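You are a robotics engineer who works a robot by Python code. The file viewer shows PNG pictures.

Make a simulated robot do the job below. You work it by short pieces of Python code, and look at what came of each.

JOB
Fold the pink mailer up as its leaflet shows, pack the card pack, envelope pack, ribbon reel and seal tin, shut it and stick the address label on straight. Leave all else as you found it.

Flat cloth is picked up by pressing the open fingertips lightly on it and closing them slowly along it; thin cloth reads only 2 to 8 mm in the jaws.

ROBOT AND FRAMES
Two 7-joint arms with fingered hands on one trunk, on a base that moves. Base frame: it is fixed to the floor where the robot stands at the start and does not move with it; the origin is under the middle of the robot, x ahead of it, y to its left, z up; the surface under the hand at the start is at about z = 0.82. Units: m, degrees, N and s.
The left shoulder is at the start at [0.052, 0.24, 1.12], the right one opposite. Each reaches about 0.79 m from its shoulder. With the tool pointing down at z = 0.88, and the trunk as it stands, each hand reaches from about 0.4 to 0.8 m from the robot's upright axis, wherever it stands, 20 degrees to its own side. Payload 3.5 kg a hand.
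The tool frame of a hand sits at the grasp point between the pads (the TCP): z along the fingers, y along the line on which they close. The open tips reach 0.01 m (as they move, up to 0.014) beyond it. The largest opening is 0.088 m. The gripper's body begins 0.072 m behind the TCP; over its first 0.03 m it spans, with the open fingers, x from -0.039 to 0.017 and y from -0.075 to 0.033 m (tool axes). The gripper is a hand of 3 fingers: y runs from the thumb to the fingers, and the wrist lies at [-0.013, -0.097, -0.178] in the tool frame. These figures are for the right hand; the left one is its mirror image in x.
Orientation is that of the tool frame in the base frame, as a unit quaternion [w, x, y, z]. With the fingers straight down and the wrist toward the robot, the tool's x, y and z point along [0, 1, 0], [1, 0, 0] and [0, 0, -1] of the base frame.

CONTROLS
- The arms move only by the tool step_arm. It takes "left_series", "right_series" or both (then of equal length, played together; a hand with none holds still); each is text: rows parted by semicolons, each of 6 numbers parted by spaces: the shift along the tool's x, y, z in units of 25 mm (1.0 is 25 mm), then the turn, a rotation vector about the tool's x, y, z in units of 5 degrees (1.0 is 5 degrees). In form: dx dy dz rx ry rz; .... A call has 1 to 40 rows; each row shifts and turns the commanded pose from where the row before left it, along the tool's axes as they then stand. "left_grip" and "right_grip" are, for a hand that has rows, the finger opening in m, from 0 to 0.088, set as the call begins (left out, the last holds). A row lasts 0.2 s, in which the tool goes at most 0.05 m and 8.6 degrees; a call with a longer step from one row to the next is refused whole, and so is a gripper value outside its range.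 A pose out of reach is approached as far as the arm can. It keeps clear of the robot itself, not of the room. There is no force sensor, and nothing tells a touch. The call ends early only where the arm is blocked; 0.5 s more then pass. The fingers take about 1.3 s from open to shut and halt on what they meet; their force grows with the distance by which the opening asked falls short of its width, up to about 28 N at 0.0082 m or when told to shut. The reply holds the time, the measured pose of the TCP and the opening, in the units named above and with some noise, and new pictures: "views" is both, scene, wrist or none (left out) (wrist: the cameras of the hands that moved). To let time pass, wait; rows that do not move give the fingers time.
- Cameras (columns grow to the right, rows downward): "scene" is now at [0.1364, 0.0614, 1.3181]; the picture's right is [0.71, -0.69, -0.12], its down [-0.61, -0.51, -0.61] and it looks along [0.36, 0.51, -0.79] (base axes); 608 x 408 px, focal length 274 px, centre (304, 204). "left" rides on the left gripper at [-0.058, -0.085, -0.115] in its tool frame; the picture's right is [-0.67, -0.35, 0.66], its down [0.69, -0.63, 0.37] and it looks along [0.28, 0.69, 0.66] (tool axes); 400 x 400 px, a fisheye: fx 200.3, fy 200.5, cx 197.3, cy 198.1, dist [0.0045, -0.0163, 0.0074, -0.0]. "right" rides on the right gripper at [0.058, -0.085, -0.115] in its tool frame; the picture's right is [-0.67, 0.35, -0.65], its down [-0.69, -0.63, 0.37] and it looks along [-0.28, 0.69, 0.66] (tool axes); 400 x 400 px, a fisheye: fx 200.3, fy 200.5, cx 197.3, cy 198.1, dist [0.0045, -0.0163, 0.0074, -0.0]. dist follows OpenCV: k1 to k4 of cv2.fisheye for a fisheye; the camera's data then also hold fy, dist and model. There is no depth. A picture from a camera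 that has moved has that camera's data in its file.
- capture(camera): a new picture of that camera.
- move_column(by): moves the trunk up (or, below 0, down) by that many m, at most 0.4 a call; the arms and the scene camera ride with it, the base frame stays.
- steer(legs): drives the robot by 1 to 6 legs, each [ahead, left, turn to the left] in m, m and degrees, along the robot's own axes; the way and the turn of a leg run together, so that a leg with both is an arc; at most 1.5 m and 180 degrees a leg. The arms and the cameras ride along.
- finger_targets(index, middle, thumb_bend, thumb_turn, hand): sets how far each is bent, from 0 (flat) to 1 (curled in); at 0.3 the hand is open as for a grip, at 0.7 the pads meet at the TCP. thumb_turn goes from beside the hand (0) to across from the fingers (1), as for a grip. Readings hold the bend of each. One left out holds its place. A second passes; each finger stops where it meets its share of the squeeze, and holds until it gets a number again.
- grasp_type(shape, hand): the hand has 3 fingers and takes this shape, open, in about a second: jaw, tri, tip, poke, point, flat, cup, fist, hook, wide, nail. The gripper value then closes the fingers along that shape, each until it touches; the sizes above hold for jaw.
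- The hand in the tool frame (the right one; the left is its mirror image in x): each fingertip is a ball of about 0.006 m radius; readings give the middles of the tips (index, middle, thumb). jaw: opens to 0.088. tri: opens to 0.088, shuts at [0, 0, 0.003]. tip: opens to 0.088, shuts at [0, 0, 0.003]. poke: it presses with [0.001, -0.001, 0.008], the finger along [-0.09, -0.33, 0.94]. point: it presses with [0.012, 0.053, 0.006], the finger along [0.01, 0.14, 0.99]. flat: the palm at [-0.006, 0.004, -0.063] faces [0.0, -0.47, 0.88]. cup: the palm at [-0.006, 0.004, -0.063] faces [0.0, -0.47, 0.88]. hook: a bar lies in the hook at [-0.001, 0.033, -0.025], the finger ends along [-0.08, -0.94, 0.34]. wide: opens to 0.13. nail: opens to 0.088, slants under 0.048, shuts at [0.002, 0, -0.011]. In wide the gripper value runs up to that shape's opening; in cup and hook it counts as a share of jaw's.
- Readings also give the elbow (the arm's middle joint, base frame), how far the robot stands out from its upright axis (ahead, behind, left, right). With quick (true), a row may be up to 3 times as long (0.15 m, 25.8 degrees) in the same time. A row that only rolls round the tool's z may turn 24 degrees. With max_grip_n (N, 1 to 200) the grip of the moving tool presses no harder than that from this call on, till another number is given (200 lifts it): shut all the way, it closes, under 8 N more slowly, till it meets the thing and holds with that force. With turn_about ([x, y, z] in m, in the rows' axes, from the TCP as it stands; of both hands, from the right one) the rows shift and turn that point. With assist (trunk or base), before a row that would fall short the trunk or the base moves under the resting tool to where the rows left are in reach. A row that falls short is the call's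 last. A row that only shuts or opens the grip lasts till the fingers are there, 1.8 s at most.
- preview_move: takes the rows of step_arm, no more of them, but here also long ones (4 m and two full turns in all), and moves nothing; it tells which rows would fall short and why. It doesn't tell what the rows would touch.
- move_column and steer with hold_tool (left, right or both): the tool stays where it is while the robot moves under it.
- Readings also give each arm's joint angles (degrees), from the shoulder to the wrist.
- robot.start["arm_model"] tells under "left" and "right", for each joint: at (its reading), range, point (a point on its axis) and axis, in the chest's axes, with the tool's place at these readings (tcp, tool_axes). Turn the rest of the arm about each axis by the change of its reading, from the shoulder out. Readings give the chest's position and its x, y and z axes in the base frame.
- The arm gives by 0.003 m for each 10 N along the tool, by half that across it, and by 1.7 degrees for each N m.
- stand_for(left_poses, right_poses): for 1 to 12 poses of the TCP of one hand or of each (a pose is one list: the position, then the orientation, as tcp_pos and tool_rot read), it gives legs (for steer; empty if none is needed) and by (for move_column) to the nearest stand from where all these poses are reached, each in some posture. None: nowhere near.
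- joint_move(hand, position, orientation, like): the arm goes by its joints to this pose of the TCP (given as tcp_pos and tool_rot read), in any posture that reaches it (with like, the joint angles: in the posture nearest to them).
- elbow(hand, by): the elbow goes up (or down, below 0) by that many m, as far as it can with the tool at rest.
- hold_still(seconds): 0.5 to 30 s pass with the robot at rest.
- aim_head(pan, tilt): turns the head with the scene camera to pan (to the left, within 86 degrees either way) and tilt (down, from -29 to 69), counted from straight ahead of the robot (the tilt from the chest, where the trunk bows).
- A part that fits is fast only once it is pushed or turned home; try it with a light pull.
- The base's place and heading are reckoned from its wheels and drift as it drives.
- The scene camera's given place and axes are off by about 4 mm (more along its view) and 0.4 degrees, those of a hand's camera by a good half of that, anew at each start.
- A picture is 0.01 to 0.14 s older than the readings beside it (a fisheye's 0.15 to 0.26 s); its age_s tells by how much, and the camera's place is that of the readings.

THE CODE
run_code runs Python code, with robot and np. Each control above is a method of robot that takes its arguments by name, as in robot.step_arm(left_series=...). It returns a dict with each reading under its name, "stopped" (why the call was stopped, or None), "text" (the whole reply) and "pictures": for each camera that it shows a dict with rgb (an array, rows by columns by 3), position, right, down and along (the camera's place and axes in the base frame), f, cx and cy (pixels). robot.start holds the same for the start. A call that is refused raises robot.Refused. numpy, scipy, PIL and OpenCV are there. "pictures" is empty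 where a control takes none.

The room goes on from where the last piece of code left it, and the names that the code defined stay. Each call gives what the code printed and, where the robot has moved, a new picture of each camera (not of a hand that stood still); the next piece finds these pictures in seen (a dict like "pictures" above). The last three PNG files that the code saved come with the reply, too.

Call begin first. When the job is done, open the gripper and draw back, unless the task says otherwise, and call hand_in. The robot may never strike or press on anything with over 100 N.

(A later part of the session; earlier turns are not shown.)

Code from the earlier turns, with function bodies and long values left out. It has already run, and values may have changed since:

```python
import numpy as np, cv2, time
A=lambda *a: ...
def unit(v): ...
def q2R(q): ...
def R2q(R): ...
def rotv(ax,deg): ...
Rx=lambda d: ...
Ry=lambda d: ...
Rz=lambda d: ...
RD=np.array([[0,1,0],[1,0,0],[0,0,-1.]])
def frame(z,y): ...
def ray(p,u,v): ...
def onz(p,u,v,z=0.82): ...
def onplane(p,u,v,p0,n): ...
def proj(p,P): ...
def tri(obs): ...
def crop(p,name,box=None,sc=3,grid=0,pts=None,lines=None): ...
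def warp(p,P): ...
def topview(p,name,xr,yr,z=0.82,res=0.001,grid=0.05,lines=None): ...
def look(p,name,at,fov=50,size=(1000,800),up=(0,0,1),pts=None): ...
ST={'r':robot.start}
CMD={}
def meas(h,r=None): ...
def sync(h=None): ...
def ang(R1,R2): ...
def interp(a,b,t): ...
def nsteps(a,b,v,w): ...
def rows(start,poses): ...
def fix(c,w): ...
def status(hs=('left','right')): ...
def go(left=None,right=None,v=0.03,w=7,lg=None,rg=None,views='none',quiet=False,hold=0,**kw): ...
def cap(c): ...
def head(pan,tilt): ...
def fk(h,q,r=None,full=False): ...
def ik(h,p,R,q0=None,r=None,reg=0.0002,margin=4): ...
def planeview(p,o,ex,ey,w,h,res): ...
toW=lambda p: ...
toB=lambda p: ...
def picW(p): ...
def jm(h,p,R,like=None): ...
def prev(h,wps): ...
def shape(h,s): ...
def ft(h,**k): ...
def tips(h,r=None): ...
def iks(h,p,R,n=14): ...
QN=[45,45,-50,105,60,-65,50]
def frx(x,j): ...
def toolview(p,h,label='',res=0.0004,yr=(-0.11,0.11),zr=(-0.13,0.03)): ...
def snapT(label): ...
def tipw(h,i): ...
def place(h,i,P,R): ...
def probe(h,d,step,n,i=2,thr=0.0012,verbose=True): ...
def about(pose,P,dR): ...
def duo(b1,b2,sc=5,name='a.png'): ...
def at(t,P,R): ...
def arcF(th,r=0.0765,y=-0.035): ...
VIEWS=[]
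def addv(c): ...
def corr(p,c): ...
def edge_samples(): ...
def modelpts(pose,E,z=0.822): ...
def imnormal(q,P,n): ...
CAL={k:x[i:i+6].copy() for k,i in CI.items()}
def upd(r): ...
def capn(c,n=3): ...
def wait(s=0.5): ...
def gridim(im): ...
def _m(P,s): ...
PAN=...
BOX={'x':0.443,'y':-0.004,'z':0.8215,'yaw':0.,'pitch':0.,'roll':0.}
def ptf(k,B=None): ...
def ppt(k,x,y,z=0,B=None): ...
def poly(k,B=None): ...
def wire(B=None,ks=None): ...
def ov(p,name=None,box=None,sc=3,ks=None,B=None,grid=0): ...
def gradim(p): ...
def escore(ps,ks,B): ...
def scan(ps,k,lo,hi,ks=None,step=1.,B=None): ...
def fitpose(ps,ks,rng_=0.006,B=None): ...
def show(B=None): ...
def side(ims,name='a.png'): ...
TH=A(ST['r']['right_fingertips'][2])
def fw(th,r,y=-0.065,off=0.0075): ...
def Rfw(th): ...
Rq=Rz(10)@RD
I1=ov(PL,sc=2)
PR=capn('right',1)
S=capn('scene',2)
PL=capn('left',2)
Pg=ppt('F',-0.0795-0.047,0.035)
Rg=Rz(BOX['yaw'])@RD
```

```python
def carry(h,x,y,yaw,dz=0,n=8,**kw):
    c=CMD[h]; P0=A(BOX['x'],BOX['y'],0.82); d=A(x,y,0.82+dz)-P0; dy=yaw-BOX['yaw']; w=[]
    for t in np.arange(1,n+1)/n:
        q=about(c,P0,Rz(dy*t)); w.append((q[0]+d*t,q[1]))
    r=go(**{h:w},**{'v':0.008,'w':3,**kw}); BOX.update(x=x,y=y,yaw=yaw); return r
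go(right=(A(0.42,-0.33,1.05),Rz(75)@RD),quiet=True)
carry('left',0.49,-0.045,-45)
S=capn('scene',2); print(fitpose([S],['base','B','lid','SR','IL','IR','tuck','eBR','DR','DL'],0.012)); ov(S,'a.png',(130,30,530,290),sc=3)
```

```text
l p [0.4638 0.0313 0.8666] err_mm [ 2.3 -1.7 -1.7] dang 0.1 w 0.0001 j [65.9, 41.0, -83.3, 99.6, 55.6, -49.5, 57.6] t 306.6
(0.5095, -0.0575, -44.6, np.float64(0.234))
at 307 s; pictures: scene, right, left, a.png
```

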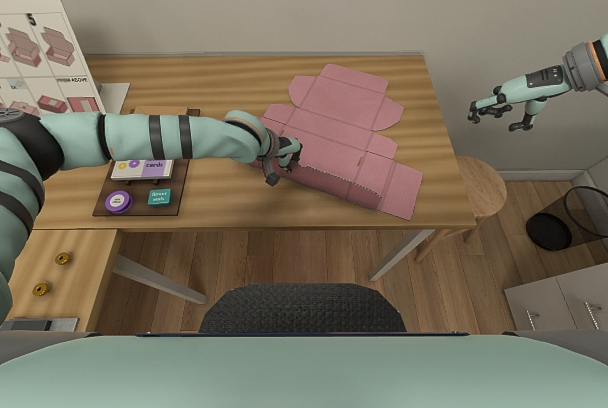

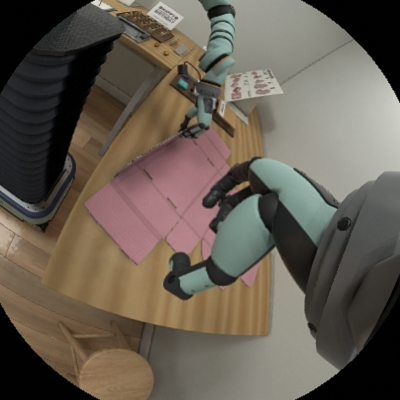

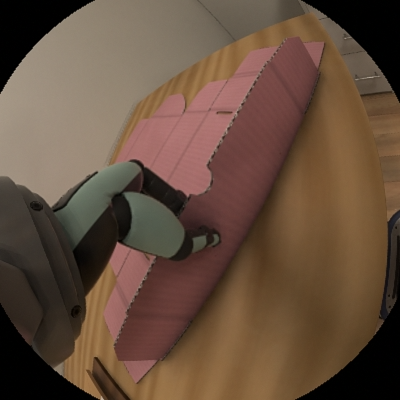

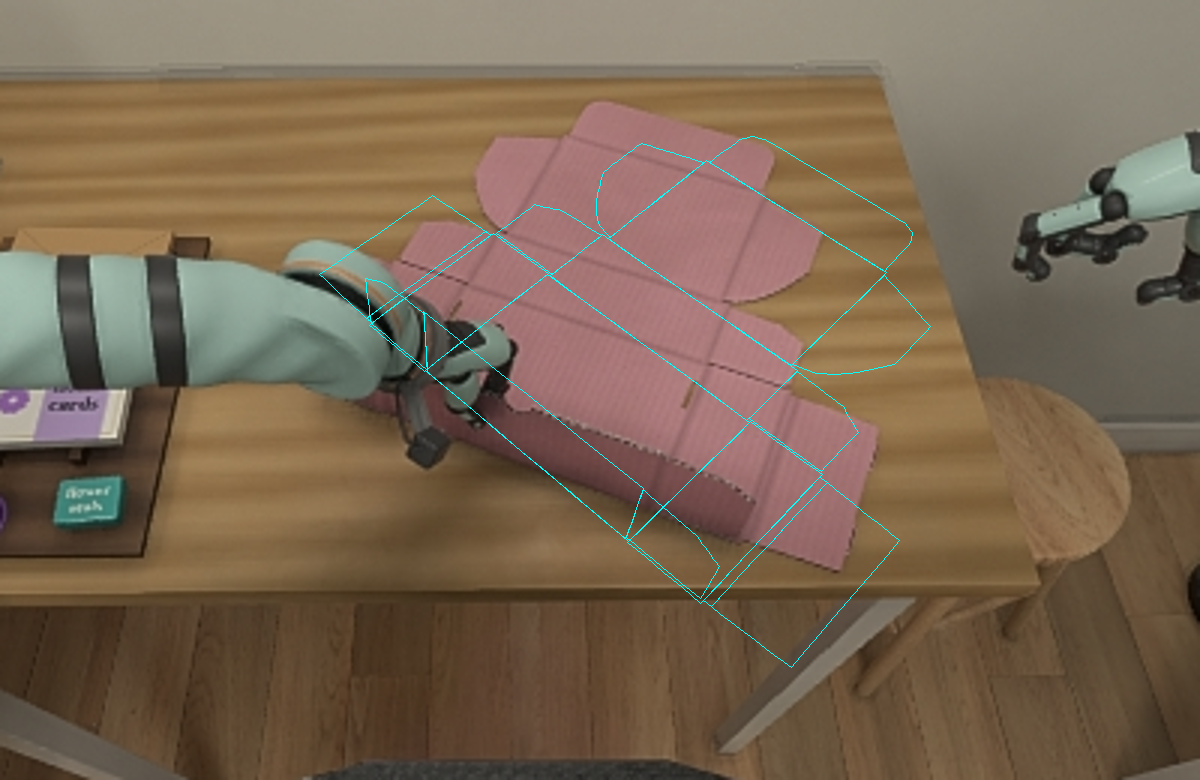

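```python
lib6=r'''
from scipy.optimize import minimize
def masks(p):
    if 'M' not in p:
        im=p['rgb'].astype(float); R_,G_,B_=im[...,0],im[...,1],im[...,2]
        k=(R_+B_-2*G_)/(R_+G_+B_+30)
        pink=np.clip((k-0.045)/0.06,0,1)*(R_>G_*1.18)*(R_>45)
        bg=np.clip((0.075-k)/0.05,0,1)*(R_>=G_)*(R_>70)
        p['M']=pink-bg
    return p['M']
def render(p,B,ks):
    H,W=p['rgb'].shape[:2]; m=np.zeros((H,W),np.uint8)
    for k in ks:
        P=poly(k,B); Q=np.roll(P,-1,0); t=np.linspace(0,1,5)[:-1,None,None]
        u=proj(p,(P*(1-t)+Q*t).transpose(1,0,2).reshape(-1,3))
        m2=np.zeros((H,W),np.uint8); cv2.fillPoly(m2,[np.round(np.clip(u,-2000,2000)*16).astype(np.int32)],255,cv2.LINE_AA,4); m=np.maximum(m,m2)
    return m/255.
def fitmask(ps,keys,B=None,step=None):
    B=B or BOX; ks=list(PAN); sc=np.array([0.01 if k in('x','y','z') else (4 if k in('yaw','pitch','roll') else 8) for k in keys])*(step or 1)
    x0=np.array([B[k] for k in keys])
    def f(z):
        C=dict(B); C.update(zip(keys,x0+z*sc)); return -sum((render(p,C,ks)*masks(p)).sum() for p in ps)
    z=np.zeros(len(keys))
    for s in(1,0.3):
        z=minimize(f,z,method='Nelder-Mead',options=dict(initial_simplex=np.vstack([z,z+np.eye(len(z))*s]),xatol=0.02,fatol=1,maxfev=100*len(z))).x
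    B.update(zip(keys,[float(v) for v in x0+z*sc])); return {k:round(B[k],4 if k in('x','y','z') else 1) for k in keys}
'''
open('lib6.py','w').write(lib6); exec(lib6)
BOX.update(x=0.52,y=-0.03,yaw=-23)
t=time.time(); print(fitmask([S],['x','y','yaw']),time.time()-t); print(ST['r']['left_fingertips'])
carry('left',0.50,-0.06,BOX['yaw']-45)
S=capn('scene',2); print(fitmask([S],['x','y','yaw'])); ov(S,'a.png',(130,30,530,290),sc=3); print(ST['r']['left_fingertips'])
```

```text
{'x': 0.5174, 'y': -0.0275, 'yaw': -23.1} 0.9224464893341064
[[-0.0054, 0.004, 0.0032], [0.0073, -0.0005, 0.0034], [-0.003, -0.0061, 0.0028]]
l p [0.5046 0.0211 0.8668] err_mm [ 1.3 -1.2 -1.5] dang 0.2 w 0.0001 j [69.8, 31.8, -78.8, 68.4, 123.1, -53.8, -40.8] t 310.8
{'x': 0.4881, 'y': -0.0585, 'yaw': -77.7}
[[-0.0058, 0.0039, 0.0047], [0.0059, 0.0023, 0.0043], [-0.0009, -0.0057, 0.0024]]
at 311 s; pictures: scene, left, a.png
```

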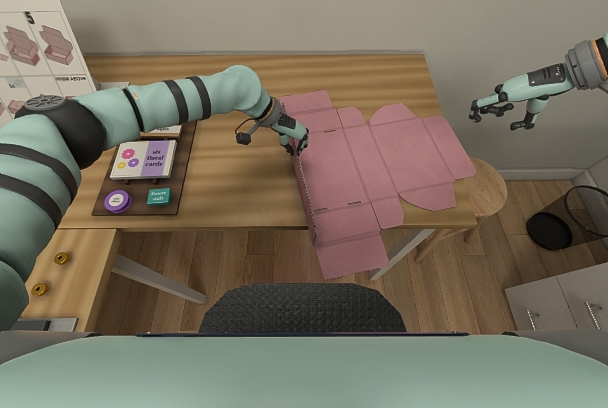

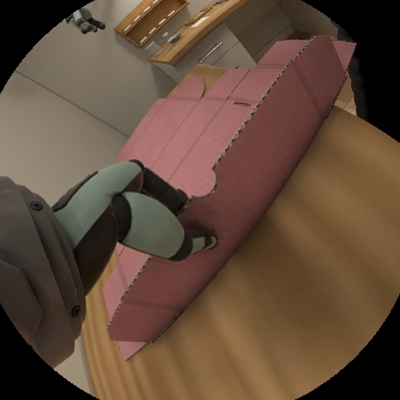

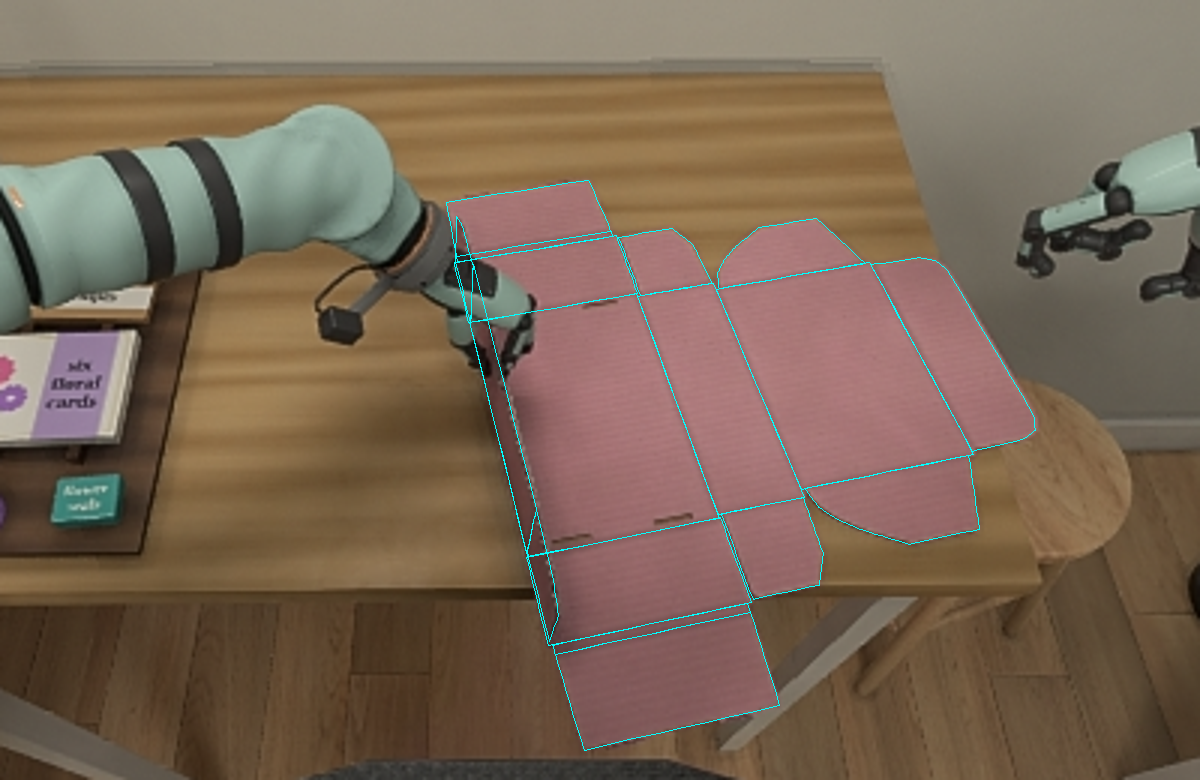

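```python
carry('left',0.495,-0.068,-93,n=4)
S=capn('scene',2); print(fitmask([S],['x','y','yaw'])); 
go(left=(None,None),lg=0.045); wait(0.5)
go(left=(CMD['left'][0]+A(0,0,0.06),None),v=0.015)
S=capn('scene',2); PL=capn('left',2); PR=capn('right',2); print(fitmask([S,PL],['x','y','yaw','F'])); print(scan([S,PL],'F',80,110,['F','eFL','eFR']))
side([ov(S,None,(230,60,530,310),sc=3.2),ov(PL,sc=2)])
print(ppt('tuck',0.3772,-0.07),ppt('tuck',0.3772,0.0))
```

```text
l p [0.5311 0.005  0.8671] err_mm [ 0.1 -0.9 -1.2] dang 0.3 w 0.0001 j [72.0, 17.3, -71.3, 40.4, 136.0, -76.4, -61.3] t 313.5
{'x': 0.4842, 'y': -0.0609, 'yaw': -102.8}
l p [0.5309 0.0051 0.8673] err_mm [-0.  -0.8 -1. ] dang 0.2 w 0.0442 j [72.0, 17.2, -71.3, 40.2, 136.1, -76.6, -61.4] t 315.3
l p [0.5313 0.0052 0.926 ] err_mm [ 0.4 -0.8 -2.3] dang 0.2 w 0.0442 j [76.8, 23.9, -73.1, 51.5, 138.7, -77.1, -53.2] t 317.1
{'x': 0.4819, 'y': -0.0586, 'yaw': -104.2, 'F': 98.3}
(96.0, np.float64(0.687), 0.522)
[ 0.3214 -0.4071  0.8215] [ 0.3893 -0.4242  0.8215]
at 317 s; pictures: scene, left, a.png
```

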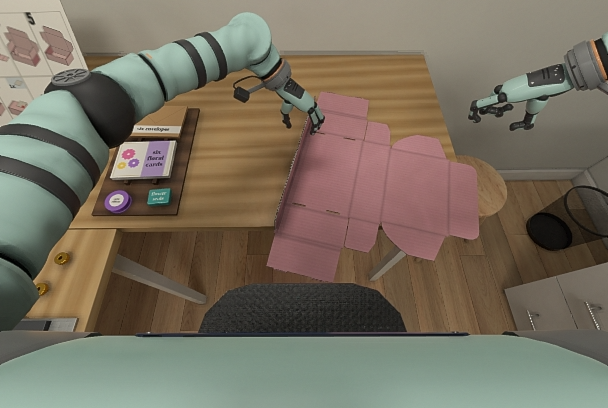

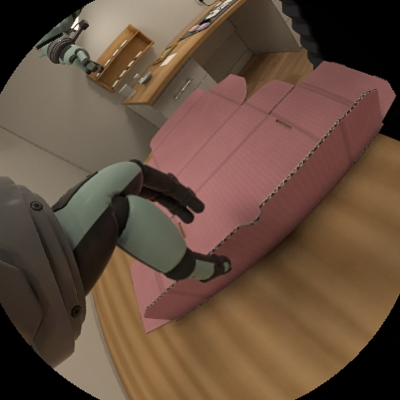

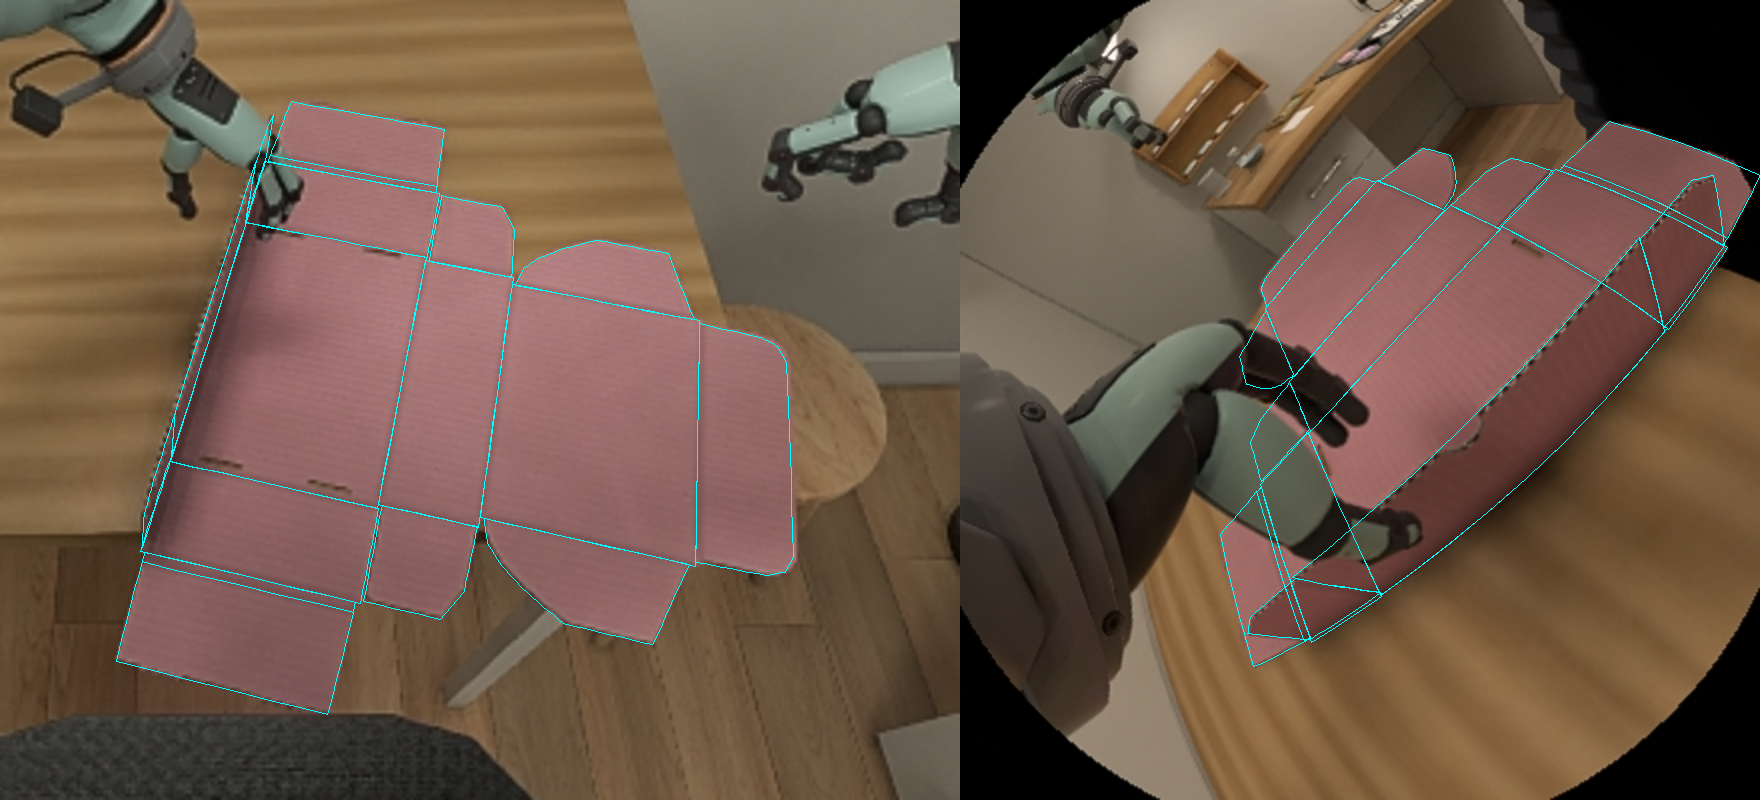

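```python
def bp(x,y,z): return Rz(BOX['yaw'])@A(x,y,z)+A(BOX['x'],BOX['y'],BOX['z'])
def bR(yaw,tilt=0,roll=0): return Rz(BOX['yaw']+yaw)@Ry(-tilt)@Rx(roll)@RD
RLb=bR(25)
go(left=[(bp(0.005,0.0,0.11),RLb),(bp(0.005,0.0,0.016),RLb)],lg=0.05,v=0.02)
go(left=(bp(0.005,0.0,0.0075),RLb),v=0.003); print(tips('left'))
yh=0.02
pth=[at(TH,bp(0.405,yh,0.12),bR(180,15)),at(TH,bp(0.400,yh,0.03),bR(180,28))]
prev('right',pth+[at(TH,bp(0.400,yh,-0.013),bR(180,28))])
```

```text
l p [ 0.4811 -0.0634  0.8362] err_mm [ 0.5  0.  -1.3] dang 0.4 w 0.0494 j [73.8, 20.8, -89.2, 66.8, 107.8, -37.2, -19.4] t 320.1
l p [ 0.4803 -0.0654  0.8323] err_mm [-0.4 -1.9  3.3] dang 0.3 w 0.0489 j [72.9, 20.2, -88.7, 65.5, 107.7, -36.8, -20.6] t 321.2
[[ 0.4812 -0.097   0.8287]
 [ 0.4947 -0.0931  0.8304]
 [ 0.4735 -0.0334  0.8305]]
every row is in reach
at 321 s; pictures: scene, left
```

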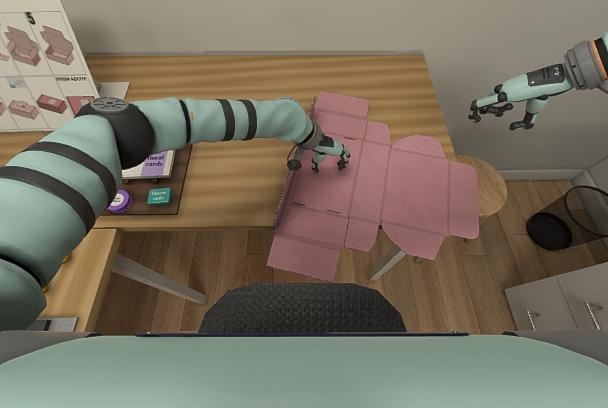

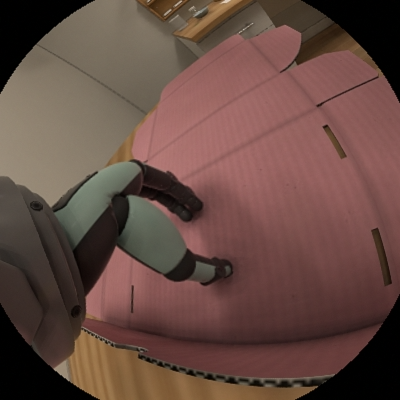

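```python
go(right=pth,v=0.025); go(right=at(TH,bp(0.400,yh,-0.012),bR(180,28)),v=0.01); print(tips('right'))
PR=capn('right',2); S=capn('scene',2); print(fitmask([S,PR],['x','y','yaw']))
crop(PR,'a.png',sc=3,lines=wire()+[[A(0.328,-0.405,0.8195),A(0.6,-0.403,0.8195)]])
```

```text
r p [ 0.4113 -0.4226  0.855 ] err_mm [-0.2 -1.4 -1.4] dang 0.2 w 0.0479 j [21.2, 58.8, -21.8, 51.9, 165.0, -102.2, -77.3] t 323.8
r p [ 0.4118 -0.4213  0.8126] err_mm [ 0.3 -0.2 -1.8] dang 0.2 w 0.0479 j [25.3, 49.0, -14.0, 36.7, 156.3, -111.1, -79.4] t 325.2
[[ 0.4176 -0.4004  0.8351]
 [ 0.4132 -0.4438  0.8466]
 [ 0.404  -0.4528  0.8079]]
{'x': 0.4821, 'y': -0.0622, 'yaw': -104.4}
at 325 s; pictures: scene, right, left, a.png
```

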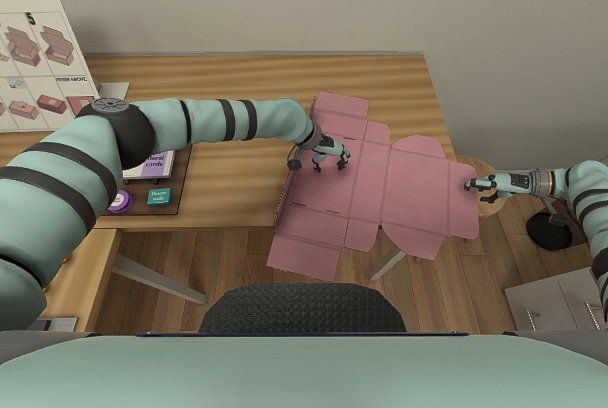

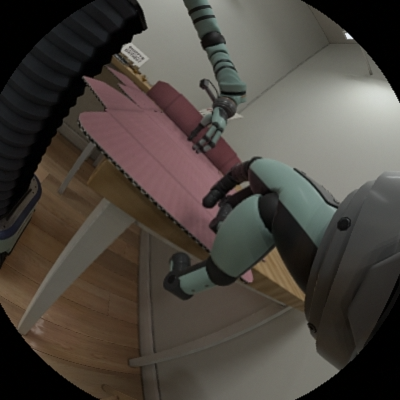

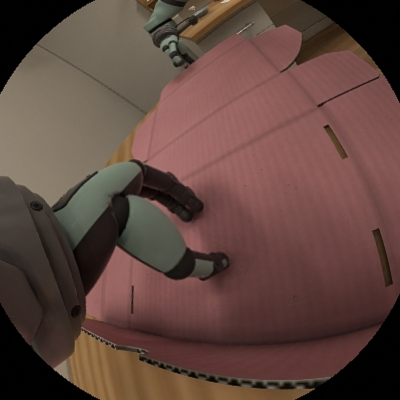

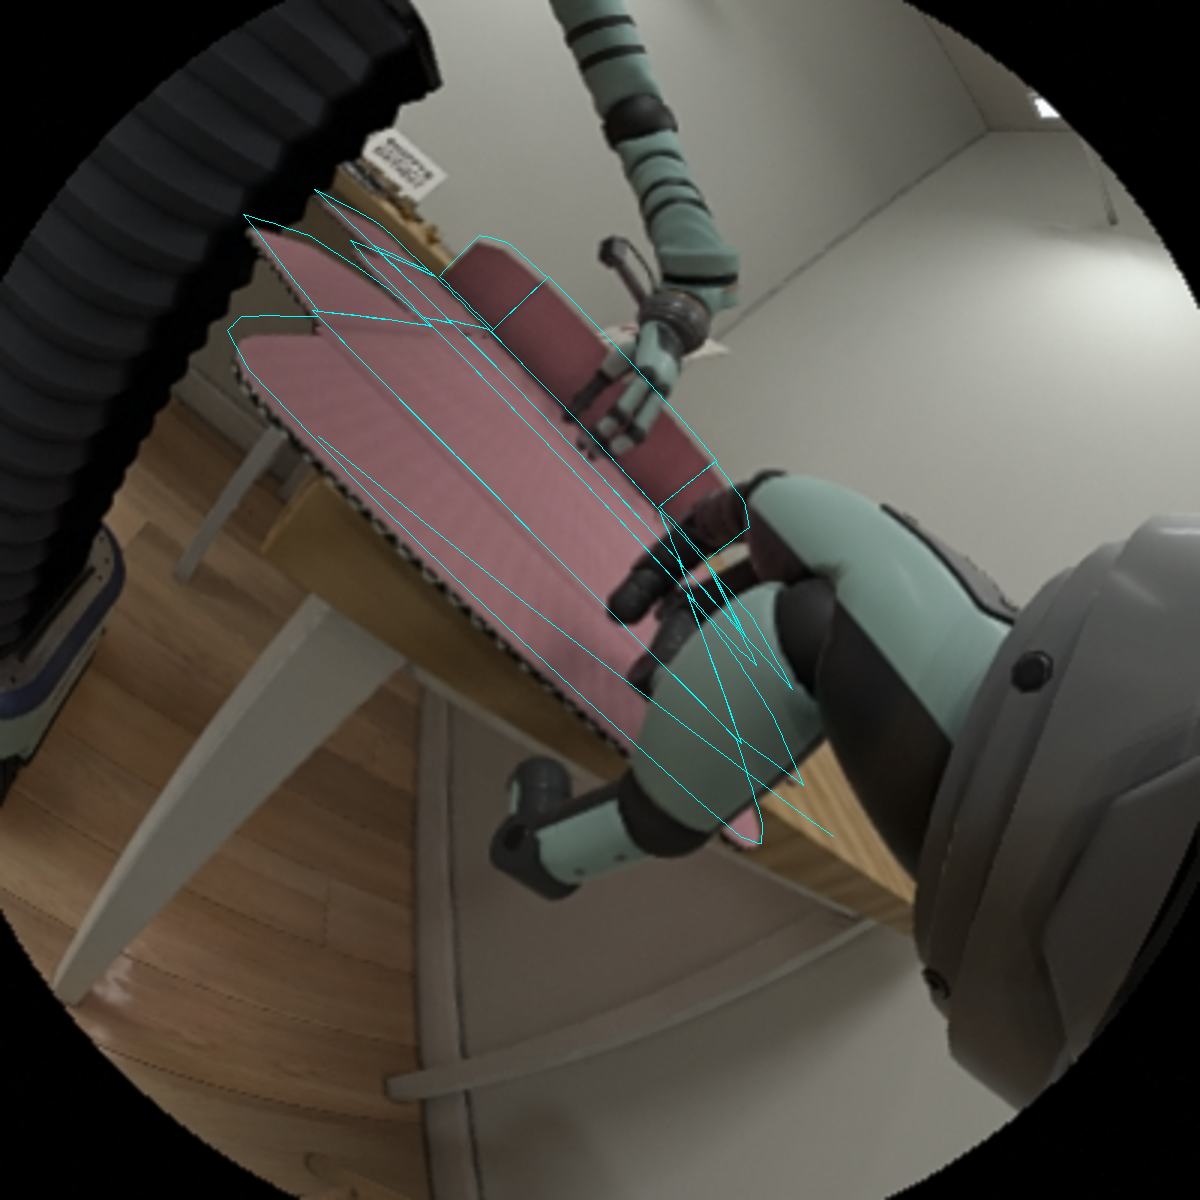

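```python
print(fitmask([S],['x','y','yaw']))
def arcB(psi,r,y=yh,off=0.0075):
    t=np.radians(psi); return bp(0.0795+r*np.cos(t)+off*np.sin(t),y,r*np.sin(t)-off*np.cos(t))
rB=lambda psi: np.interp(psi,[0,5,15,35,60,90,140],[0.289,0.288,0.282,0.272,0.264,0.262,0.262])
tB=lambda psi: np.interp(psi,[0,30,90],[28,20,5])
go(right=at(TH,bp(0.369,yh,-0.012),bR(180,28)),v=0.006); print(tips('right')[2])
go(right=[at(TH,arcB(t,rB(t)),bR(180,tB(t))) for t in np.arange(0,36,2.5)],v=0.008); print(tips('right')[2])
BOX.update(B=22,lid=18,tuck=10)
S=capn('scene',2); PL=capn('left',2); print(fitmask([S,PL],['B','lid','tuck']))
side([ov(S,None,(230,10,560,310),sc=2.8),ov(PL,sc=2)])
```

```text
{'x': 0.4827, 'y': -0.0588, 'yaw': -104.0}
r p [ 0.4213 -0.3918  0.8136] err_mm [ 0.3 -0.2 -0.8] dang 0.3 w 0.0479 j [21.9, 44.3, -4.3, 45.8, 145.6, -108.7, -73.8] t 326.6
[ 0.4135 -0.4233  0.809 ]
r p [ 0.4367 -0.3322  0.9718] err_mm [ 0.5 -1.6  0.6] dang 0.2 w 0.0483 j [18.9, 58.6, -5.5, 88.2, 139.5, -93.6, -42.3] t 332.8
[ 0.429  -0.364   0.9726]
{'B': 17.3, 'lid': 22.5, 'tuck': 2.4}
at 333 s; pictures: scene, right, a.png
```

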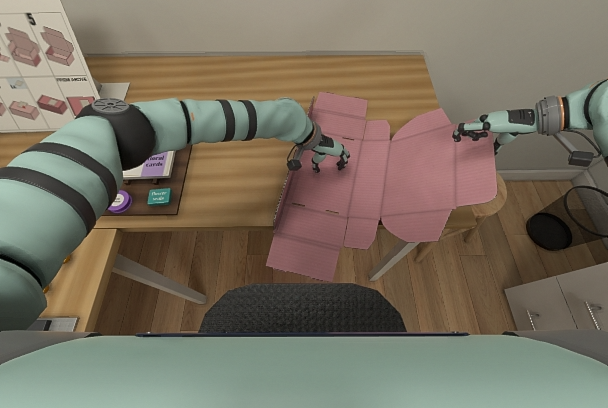

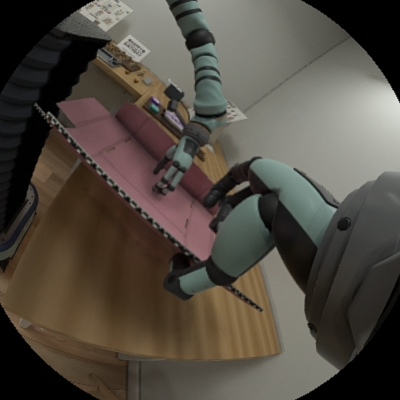

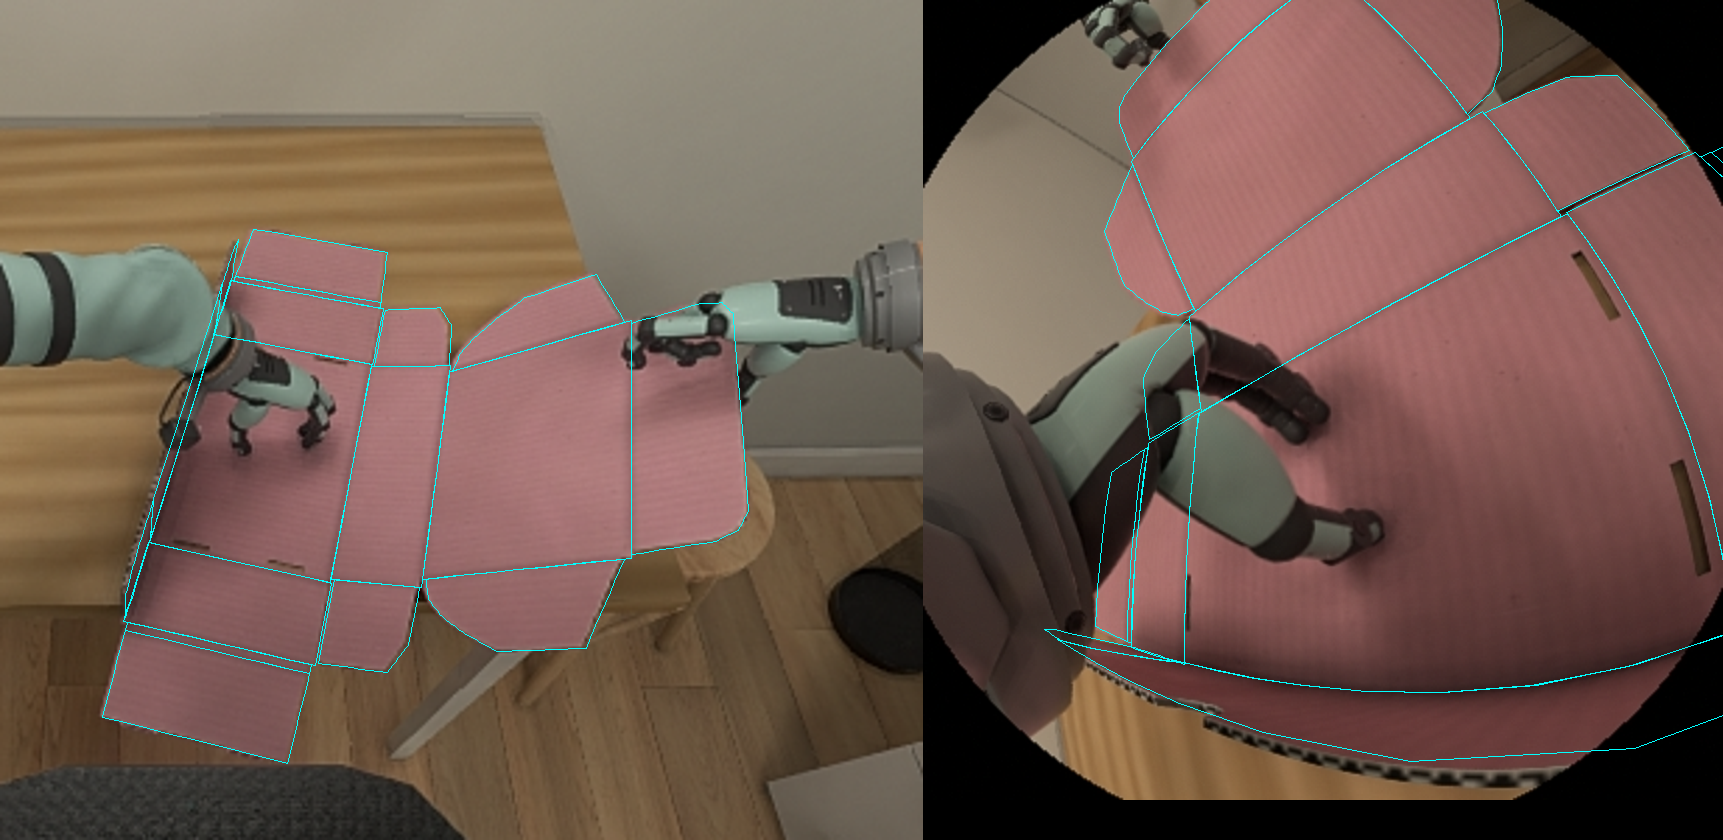

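```python
rB=lambda psi: np.interp(psi,[35,60,90,140],[0.272,0.272,0.270,0.268])
go(right=[at(TH,arcB(t,rB(t)),bR(180,tB(t))) for t in np.arange(37.5,96,2.5)],v=0.013); print(tips('right')[2])
BOX.update(B=75,lid=25,tuck=5)
S=capn('scene',2); PL=capn('left',2); print(fitmask([S,PL],['B','lid','tuck']))
side([ov(S,None,(230,10,560,310),sc=2.8),ov(PL,sc=2)])
```

```text
r p [ 0.4956 -0.0961  1.0835] err_mm [ 0.7 -0.5  0.2] dang 0.3 w 0.0474 j [60.6, 46.8, -35.3, 96.4, 116.5, -88.2, 1.4] t 338.0
[ 0.4881 -0.1265  1.0913]
{'B': 77.6, 'lid': 22.7, 'tuck': 0.5}
at 338 s; pictures: scene, right, a.png
```

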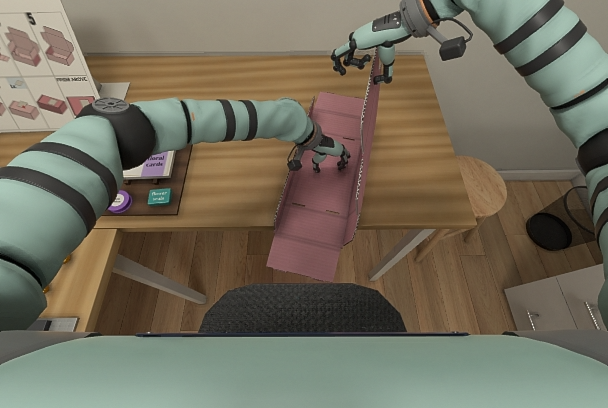

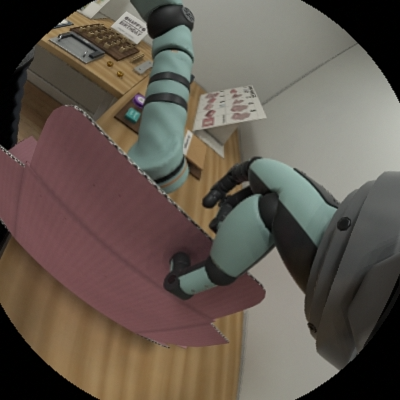

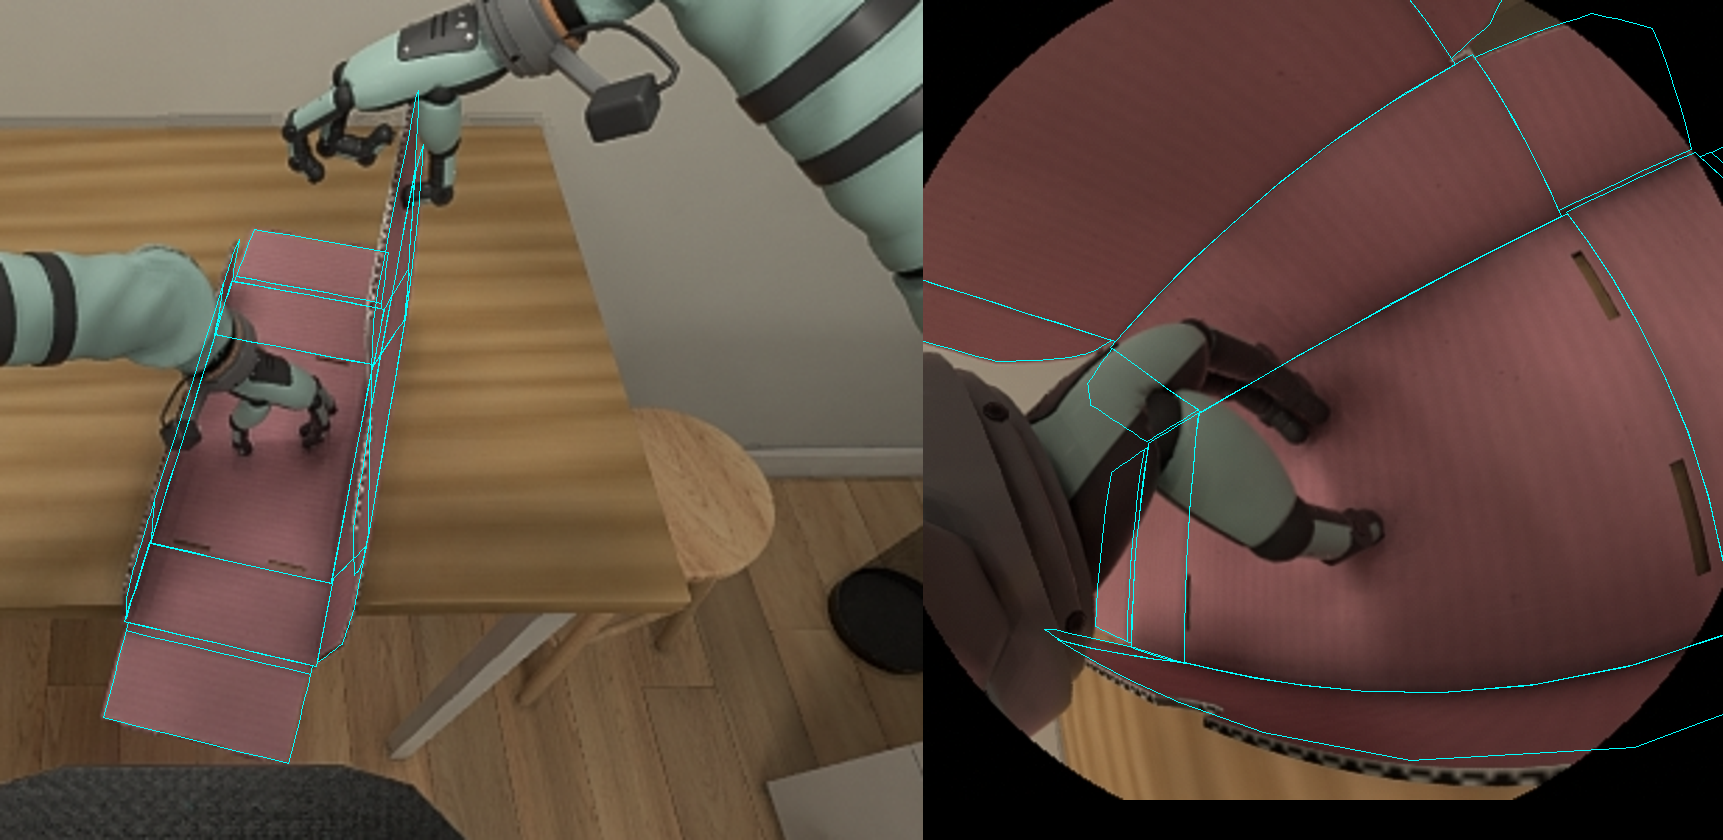

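```python
go(left=[(CMD['left'][0]+A(0,0,0.01),None),(bp(-0.01,0,0.10),None),(bp(-0.12,0.0,0.13),None),(A(0.50,0.25,0.97),Rz(-70)@RD)],v=0.02)
S=capn('scene',2); PL=capn('left',2); print(fitmask([S,PL],['x','y','yaw','B','lid']))
go(right=[at(TH,arcB(t,rB(t)),bR(180,5)) for t in np.arange(97.5,126,2.5)],v=0.013); print(tips('right')[2])
BOX.update(B=106)
S=capn('scene',2); PL=capn('left',2); print(fitmask([S,PL],['x','y','yaw','B','lid','tuck']))
side([ov(S,None,(180,10,510,310),sc=2.8),ov(PL,sc=2)])
```

```text
l p [0.5019 0.2495 0.9672] err_mm [ 1.9 -0.5 -2.8] dang 0.5 w 0.0484 j [67.8, 70.7, -74.9, 90.8, 132.3, -54.6, -36.2] t 343.4
{'x': 0.5, 'y': 0.0849, 'yaw': -97.4, 'B': 50.6, 'lid': 20.1}
r p [0.5333 0.1837 1.042 ] err_mm [-0.1  3.2  3.8] dang 0.1 w 0.0483 j [83.7, 0.5, -43.8, 42.8, 100.7, -75.8, -14.5] t 348.6
[0.5298 0.1516 1.0498]
{'x': 0.5115, 'y': 0.22, 'yaw': -89.4, 'B': 107.1, 'lid': -15.6, 'tuck': -7.4}
at 349 s; pictures: scene, right, left, a.png
```

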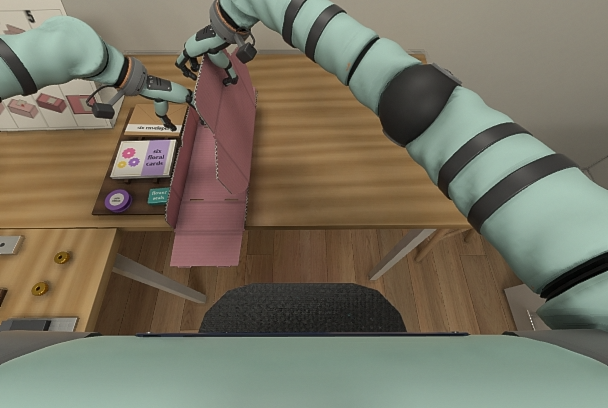

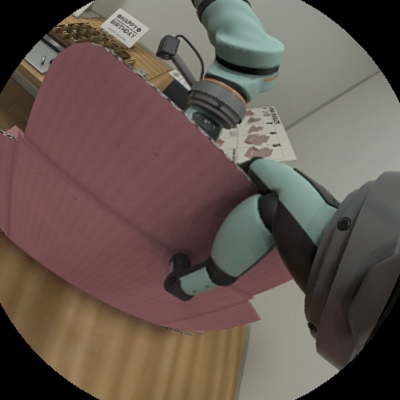

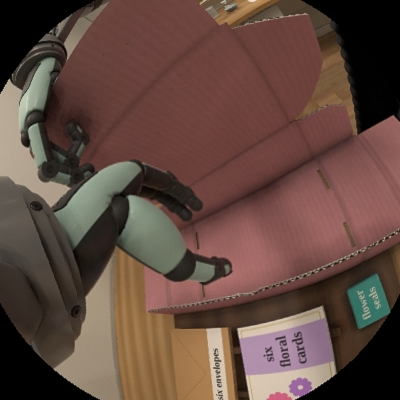

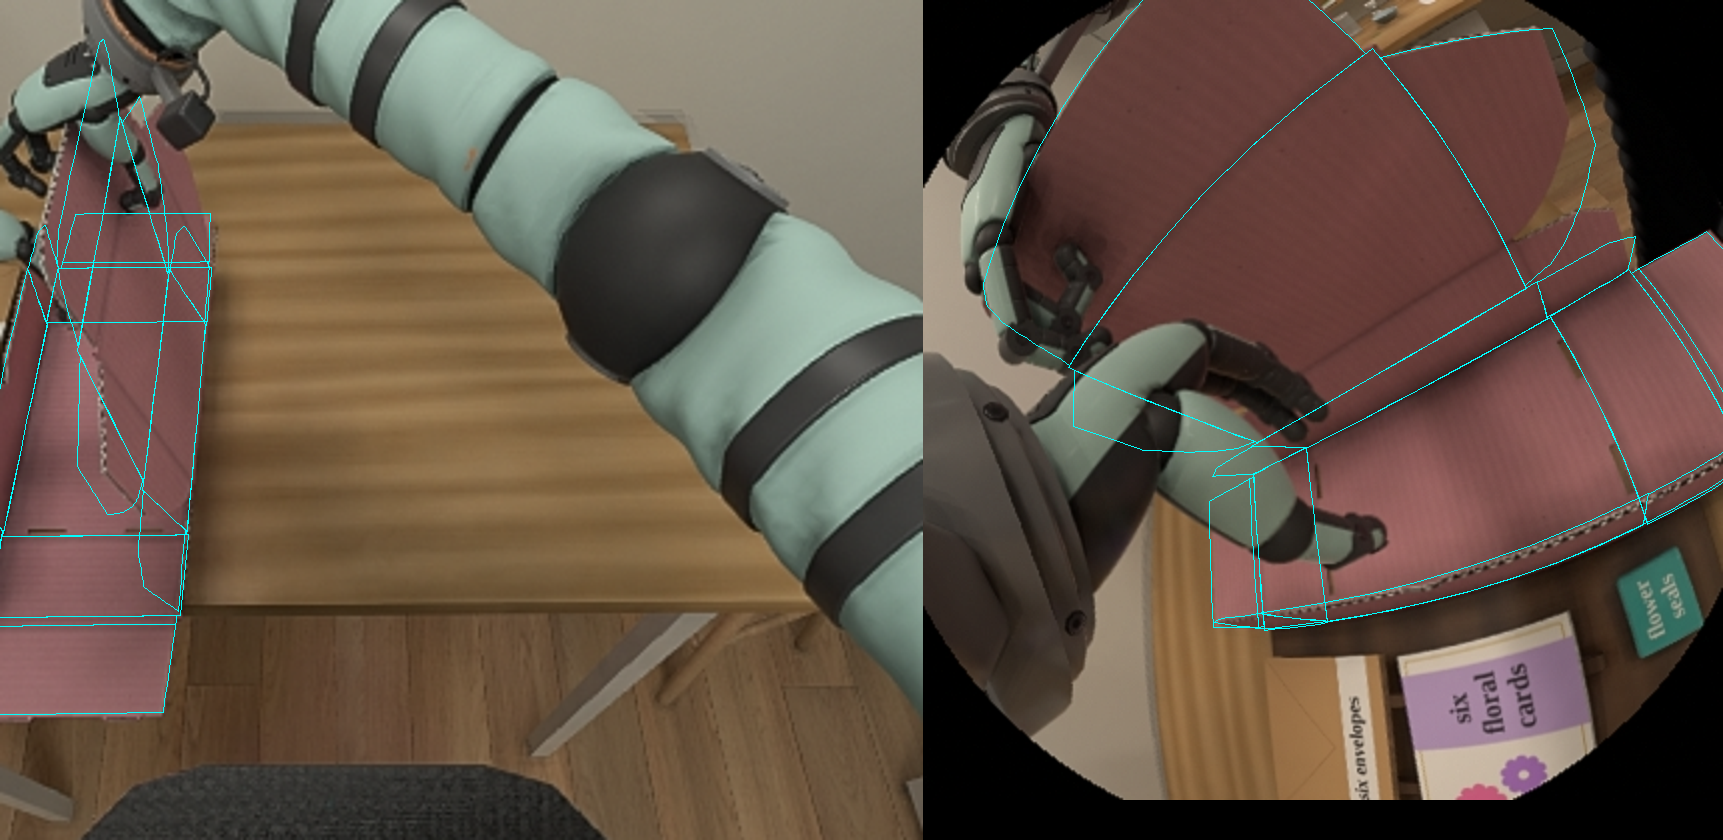

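```python
PR=capn('right',2)
BOX.update(B=80,lid=25,tuck=0,F=92)
print(fitmask([S,PL],['B','lid','tuck'])); print(fitmask([S,PL],['x','y','yaw','B','lid','tuck','pitch','z'],step=0.5))
side([ov(S,None,(80,10,330,310),sc=2.8),ov(PL,sc=2)])
S0=corr(VIEWS[12][1],CAL['scene'])
side([topview(S0,None,(0.3,0.75),(0.2,0.55),z=0.83,res=0.0007),topview(S,None,(0.3,0.75),(0.2,0.55),z=0.83,res=0.0007)],'b.png')
```

```text
{'B': 79.4, 'lid': 24.7, 'tuck': -12.8}
{'x': 0.5108, 'y': 0.2207, 'yaw': -89.5, 'B': 79.4, 'lid': 24.2, 'tuck': -9.5, 'pitch': 0.6, 'z': 0.8215}
at 349 s; pictures: a.png, b.png
```

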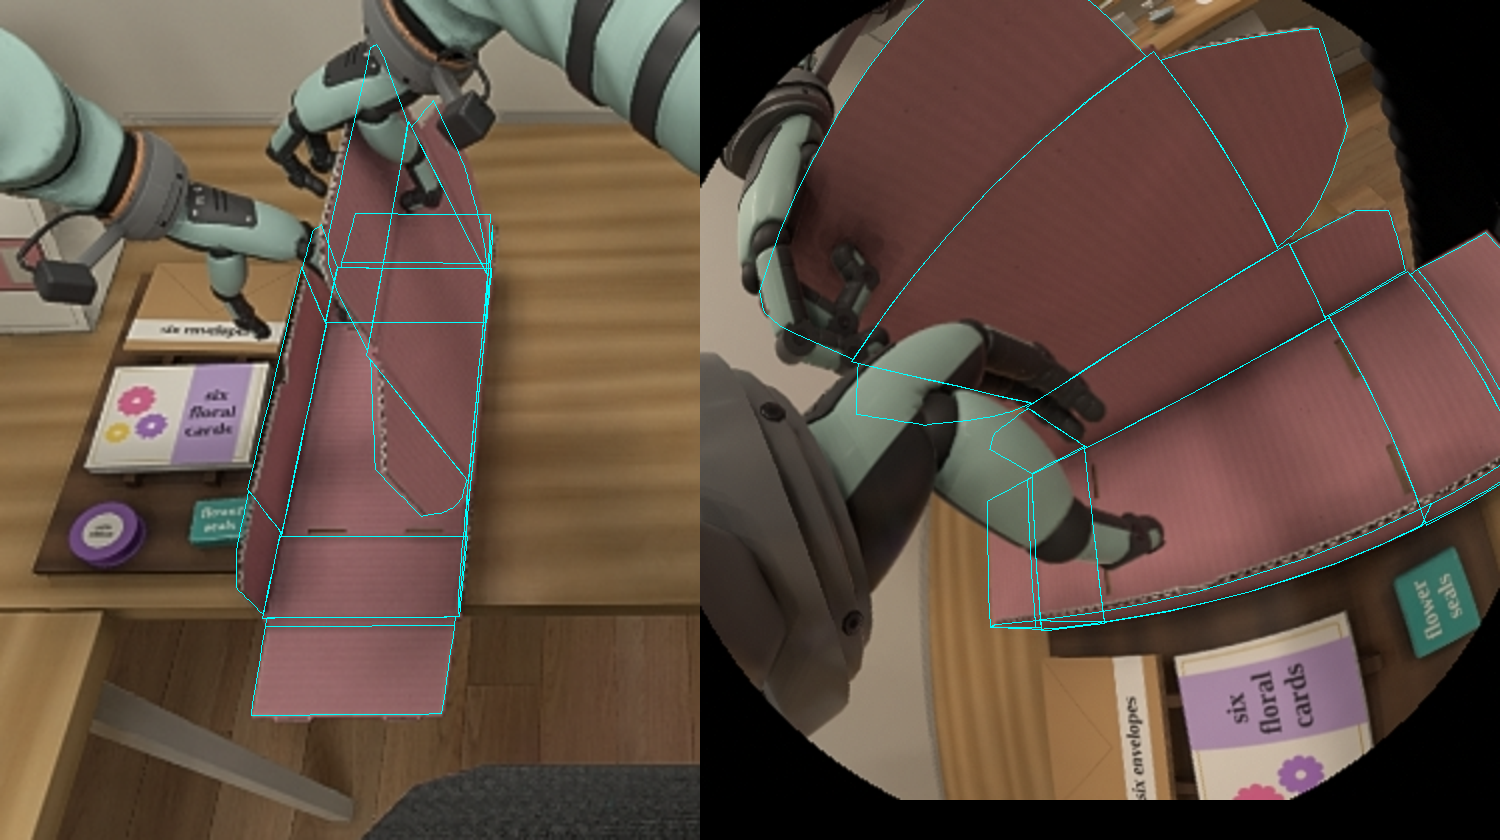

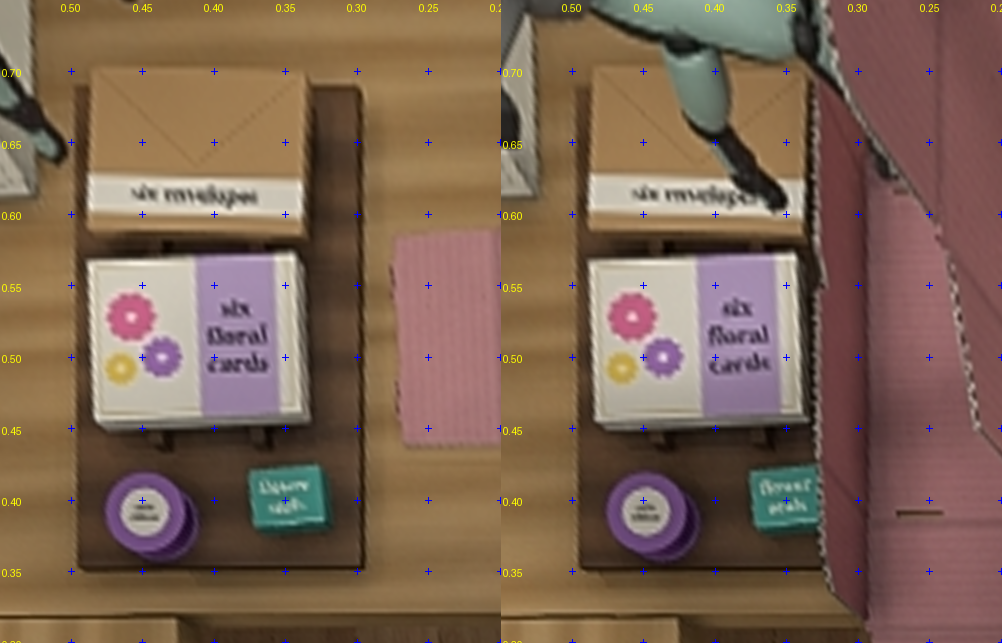

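```python
BOX.update(pitch=0,z=0.8215)
yb=-(Rz(-BOX['yaw'])@(A(BOX['x'],BOX['y'],0)-tips('right')[2]))[1]; print(yb)
go(right=[(CMD['right'][0]+A(0,-0.004,0.035),None)],v=0.008)
go(right=[at(TH,arcB(t,r_,yb),bR(165,tl)) for t,r_,tl in[(90,0.272,5),(80,0.278,8),(70,0.282,12),(62,0.284,15),(55,0.286,18)]],v=0.012)
S=capn('scene',2); PL=capn('left',2); BOX.update(B=50,lid=8,tuck=0); print(fitmask([S,PL],['x','y','yaw','B','lid','tuck']))
side([ov(S,None,(80,10,430,310),sc=2.6),ov(PL,sc=2)])
```

```text
0.018505623597934822
r p [0.5344 0.1752 1.0744] err_mm [ 1.  -1.3  1.2] dang 0.3 w 0.0483 j [85.4, 3.2, -42.8, 47.1, 102.5, -79.5, -9.7] t 350.7
r p [ 0.5403 -0.0005  1.0527] err_mm [ 0.3 -2.1  1.8] dang 0.3 w 0.0483 j [59.0, 30.0, -33.8, 83.3, 104.5, -74.1, -10.8] t 355.4
{'x': 0.5101, 'y': 0.2193, 'yaw': -89.3, 'B': 47.2, 'lid': 9.5, 'tuck': 4.4}
at 355 s; pictures: scene, right, a.png
```

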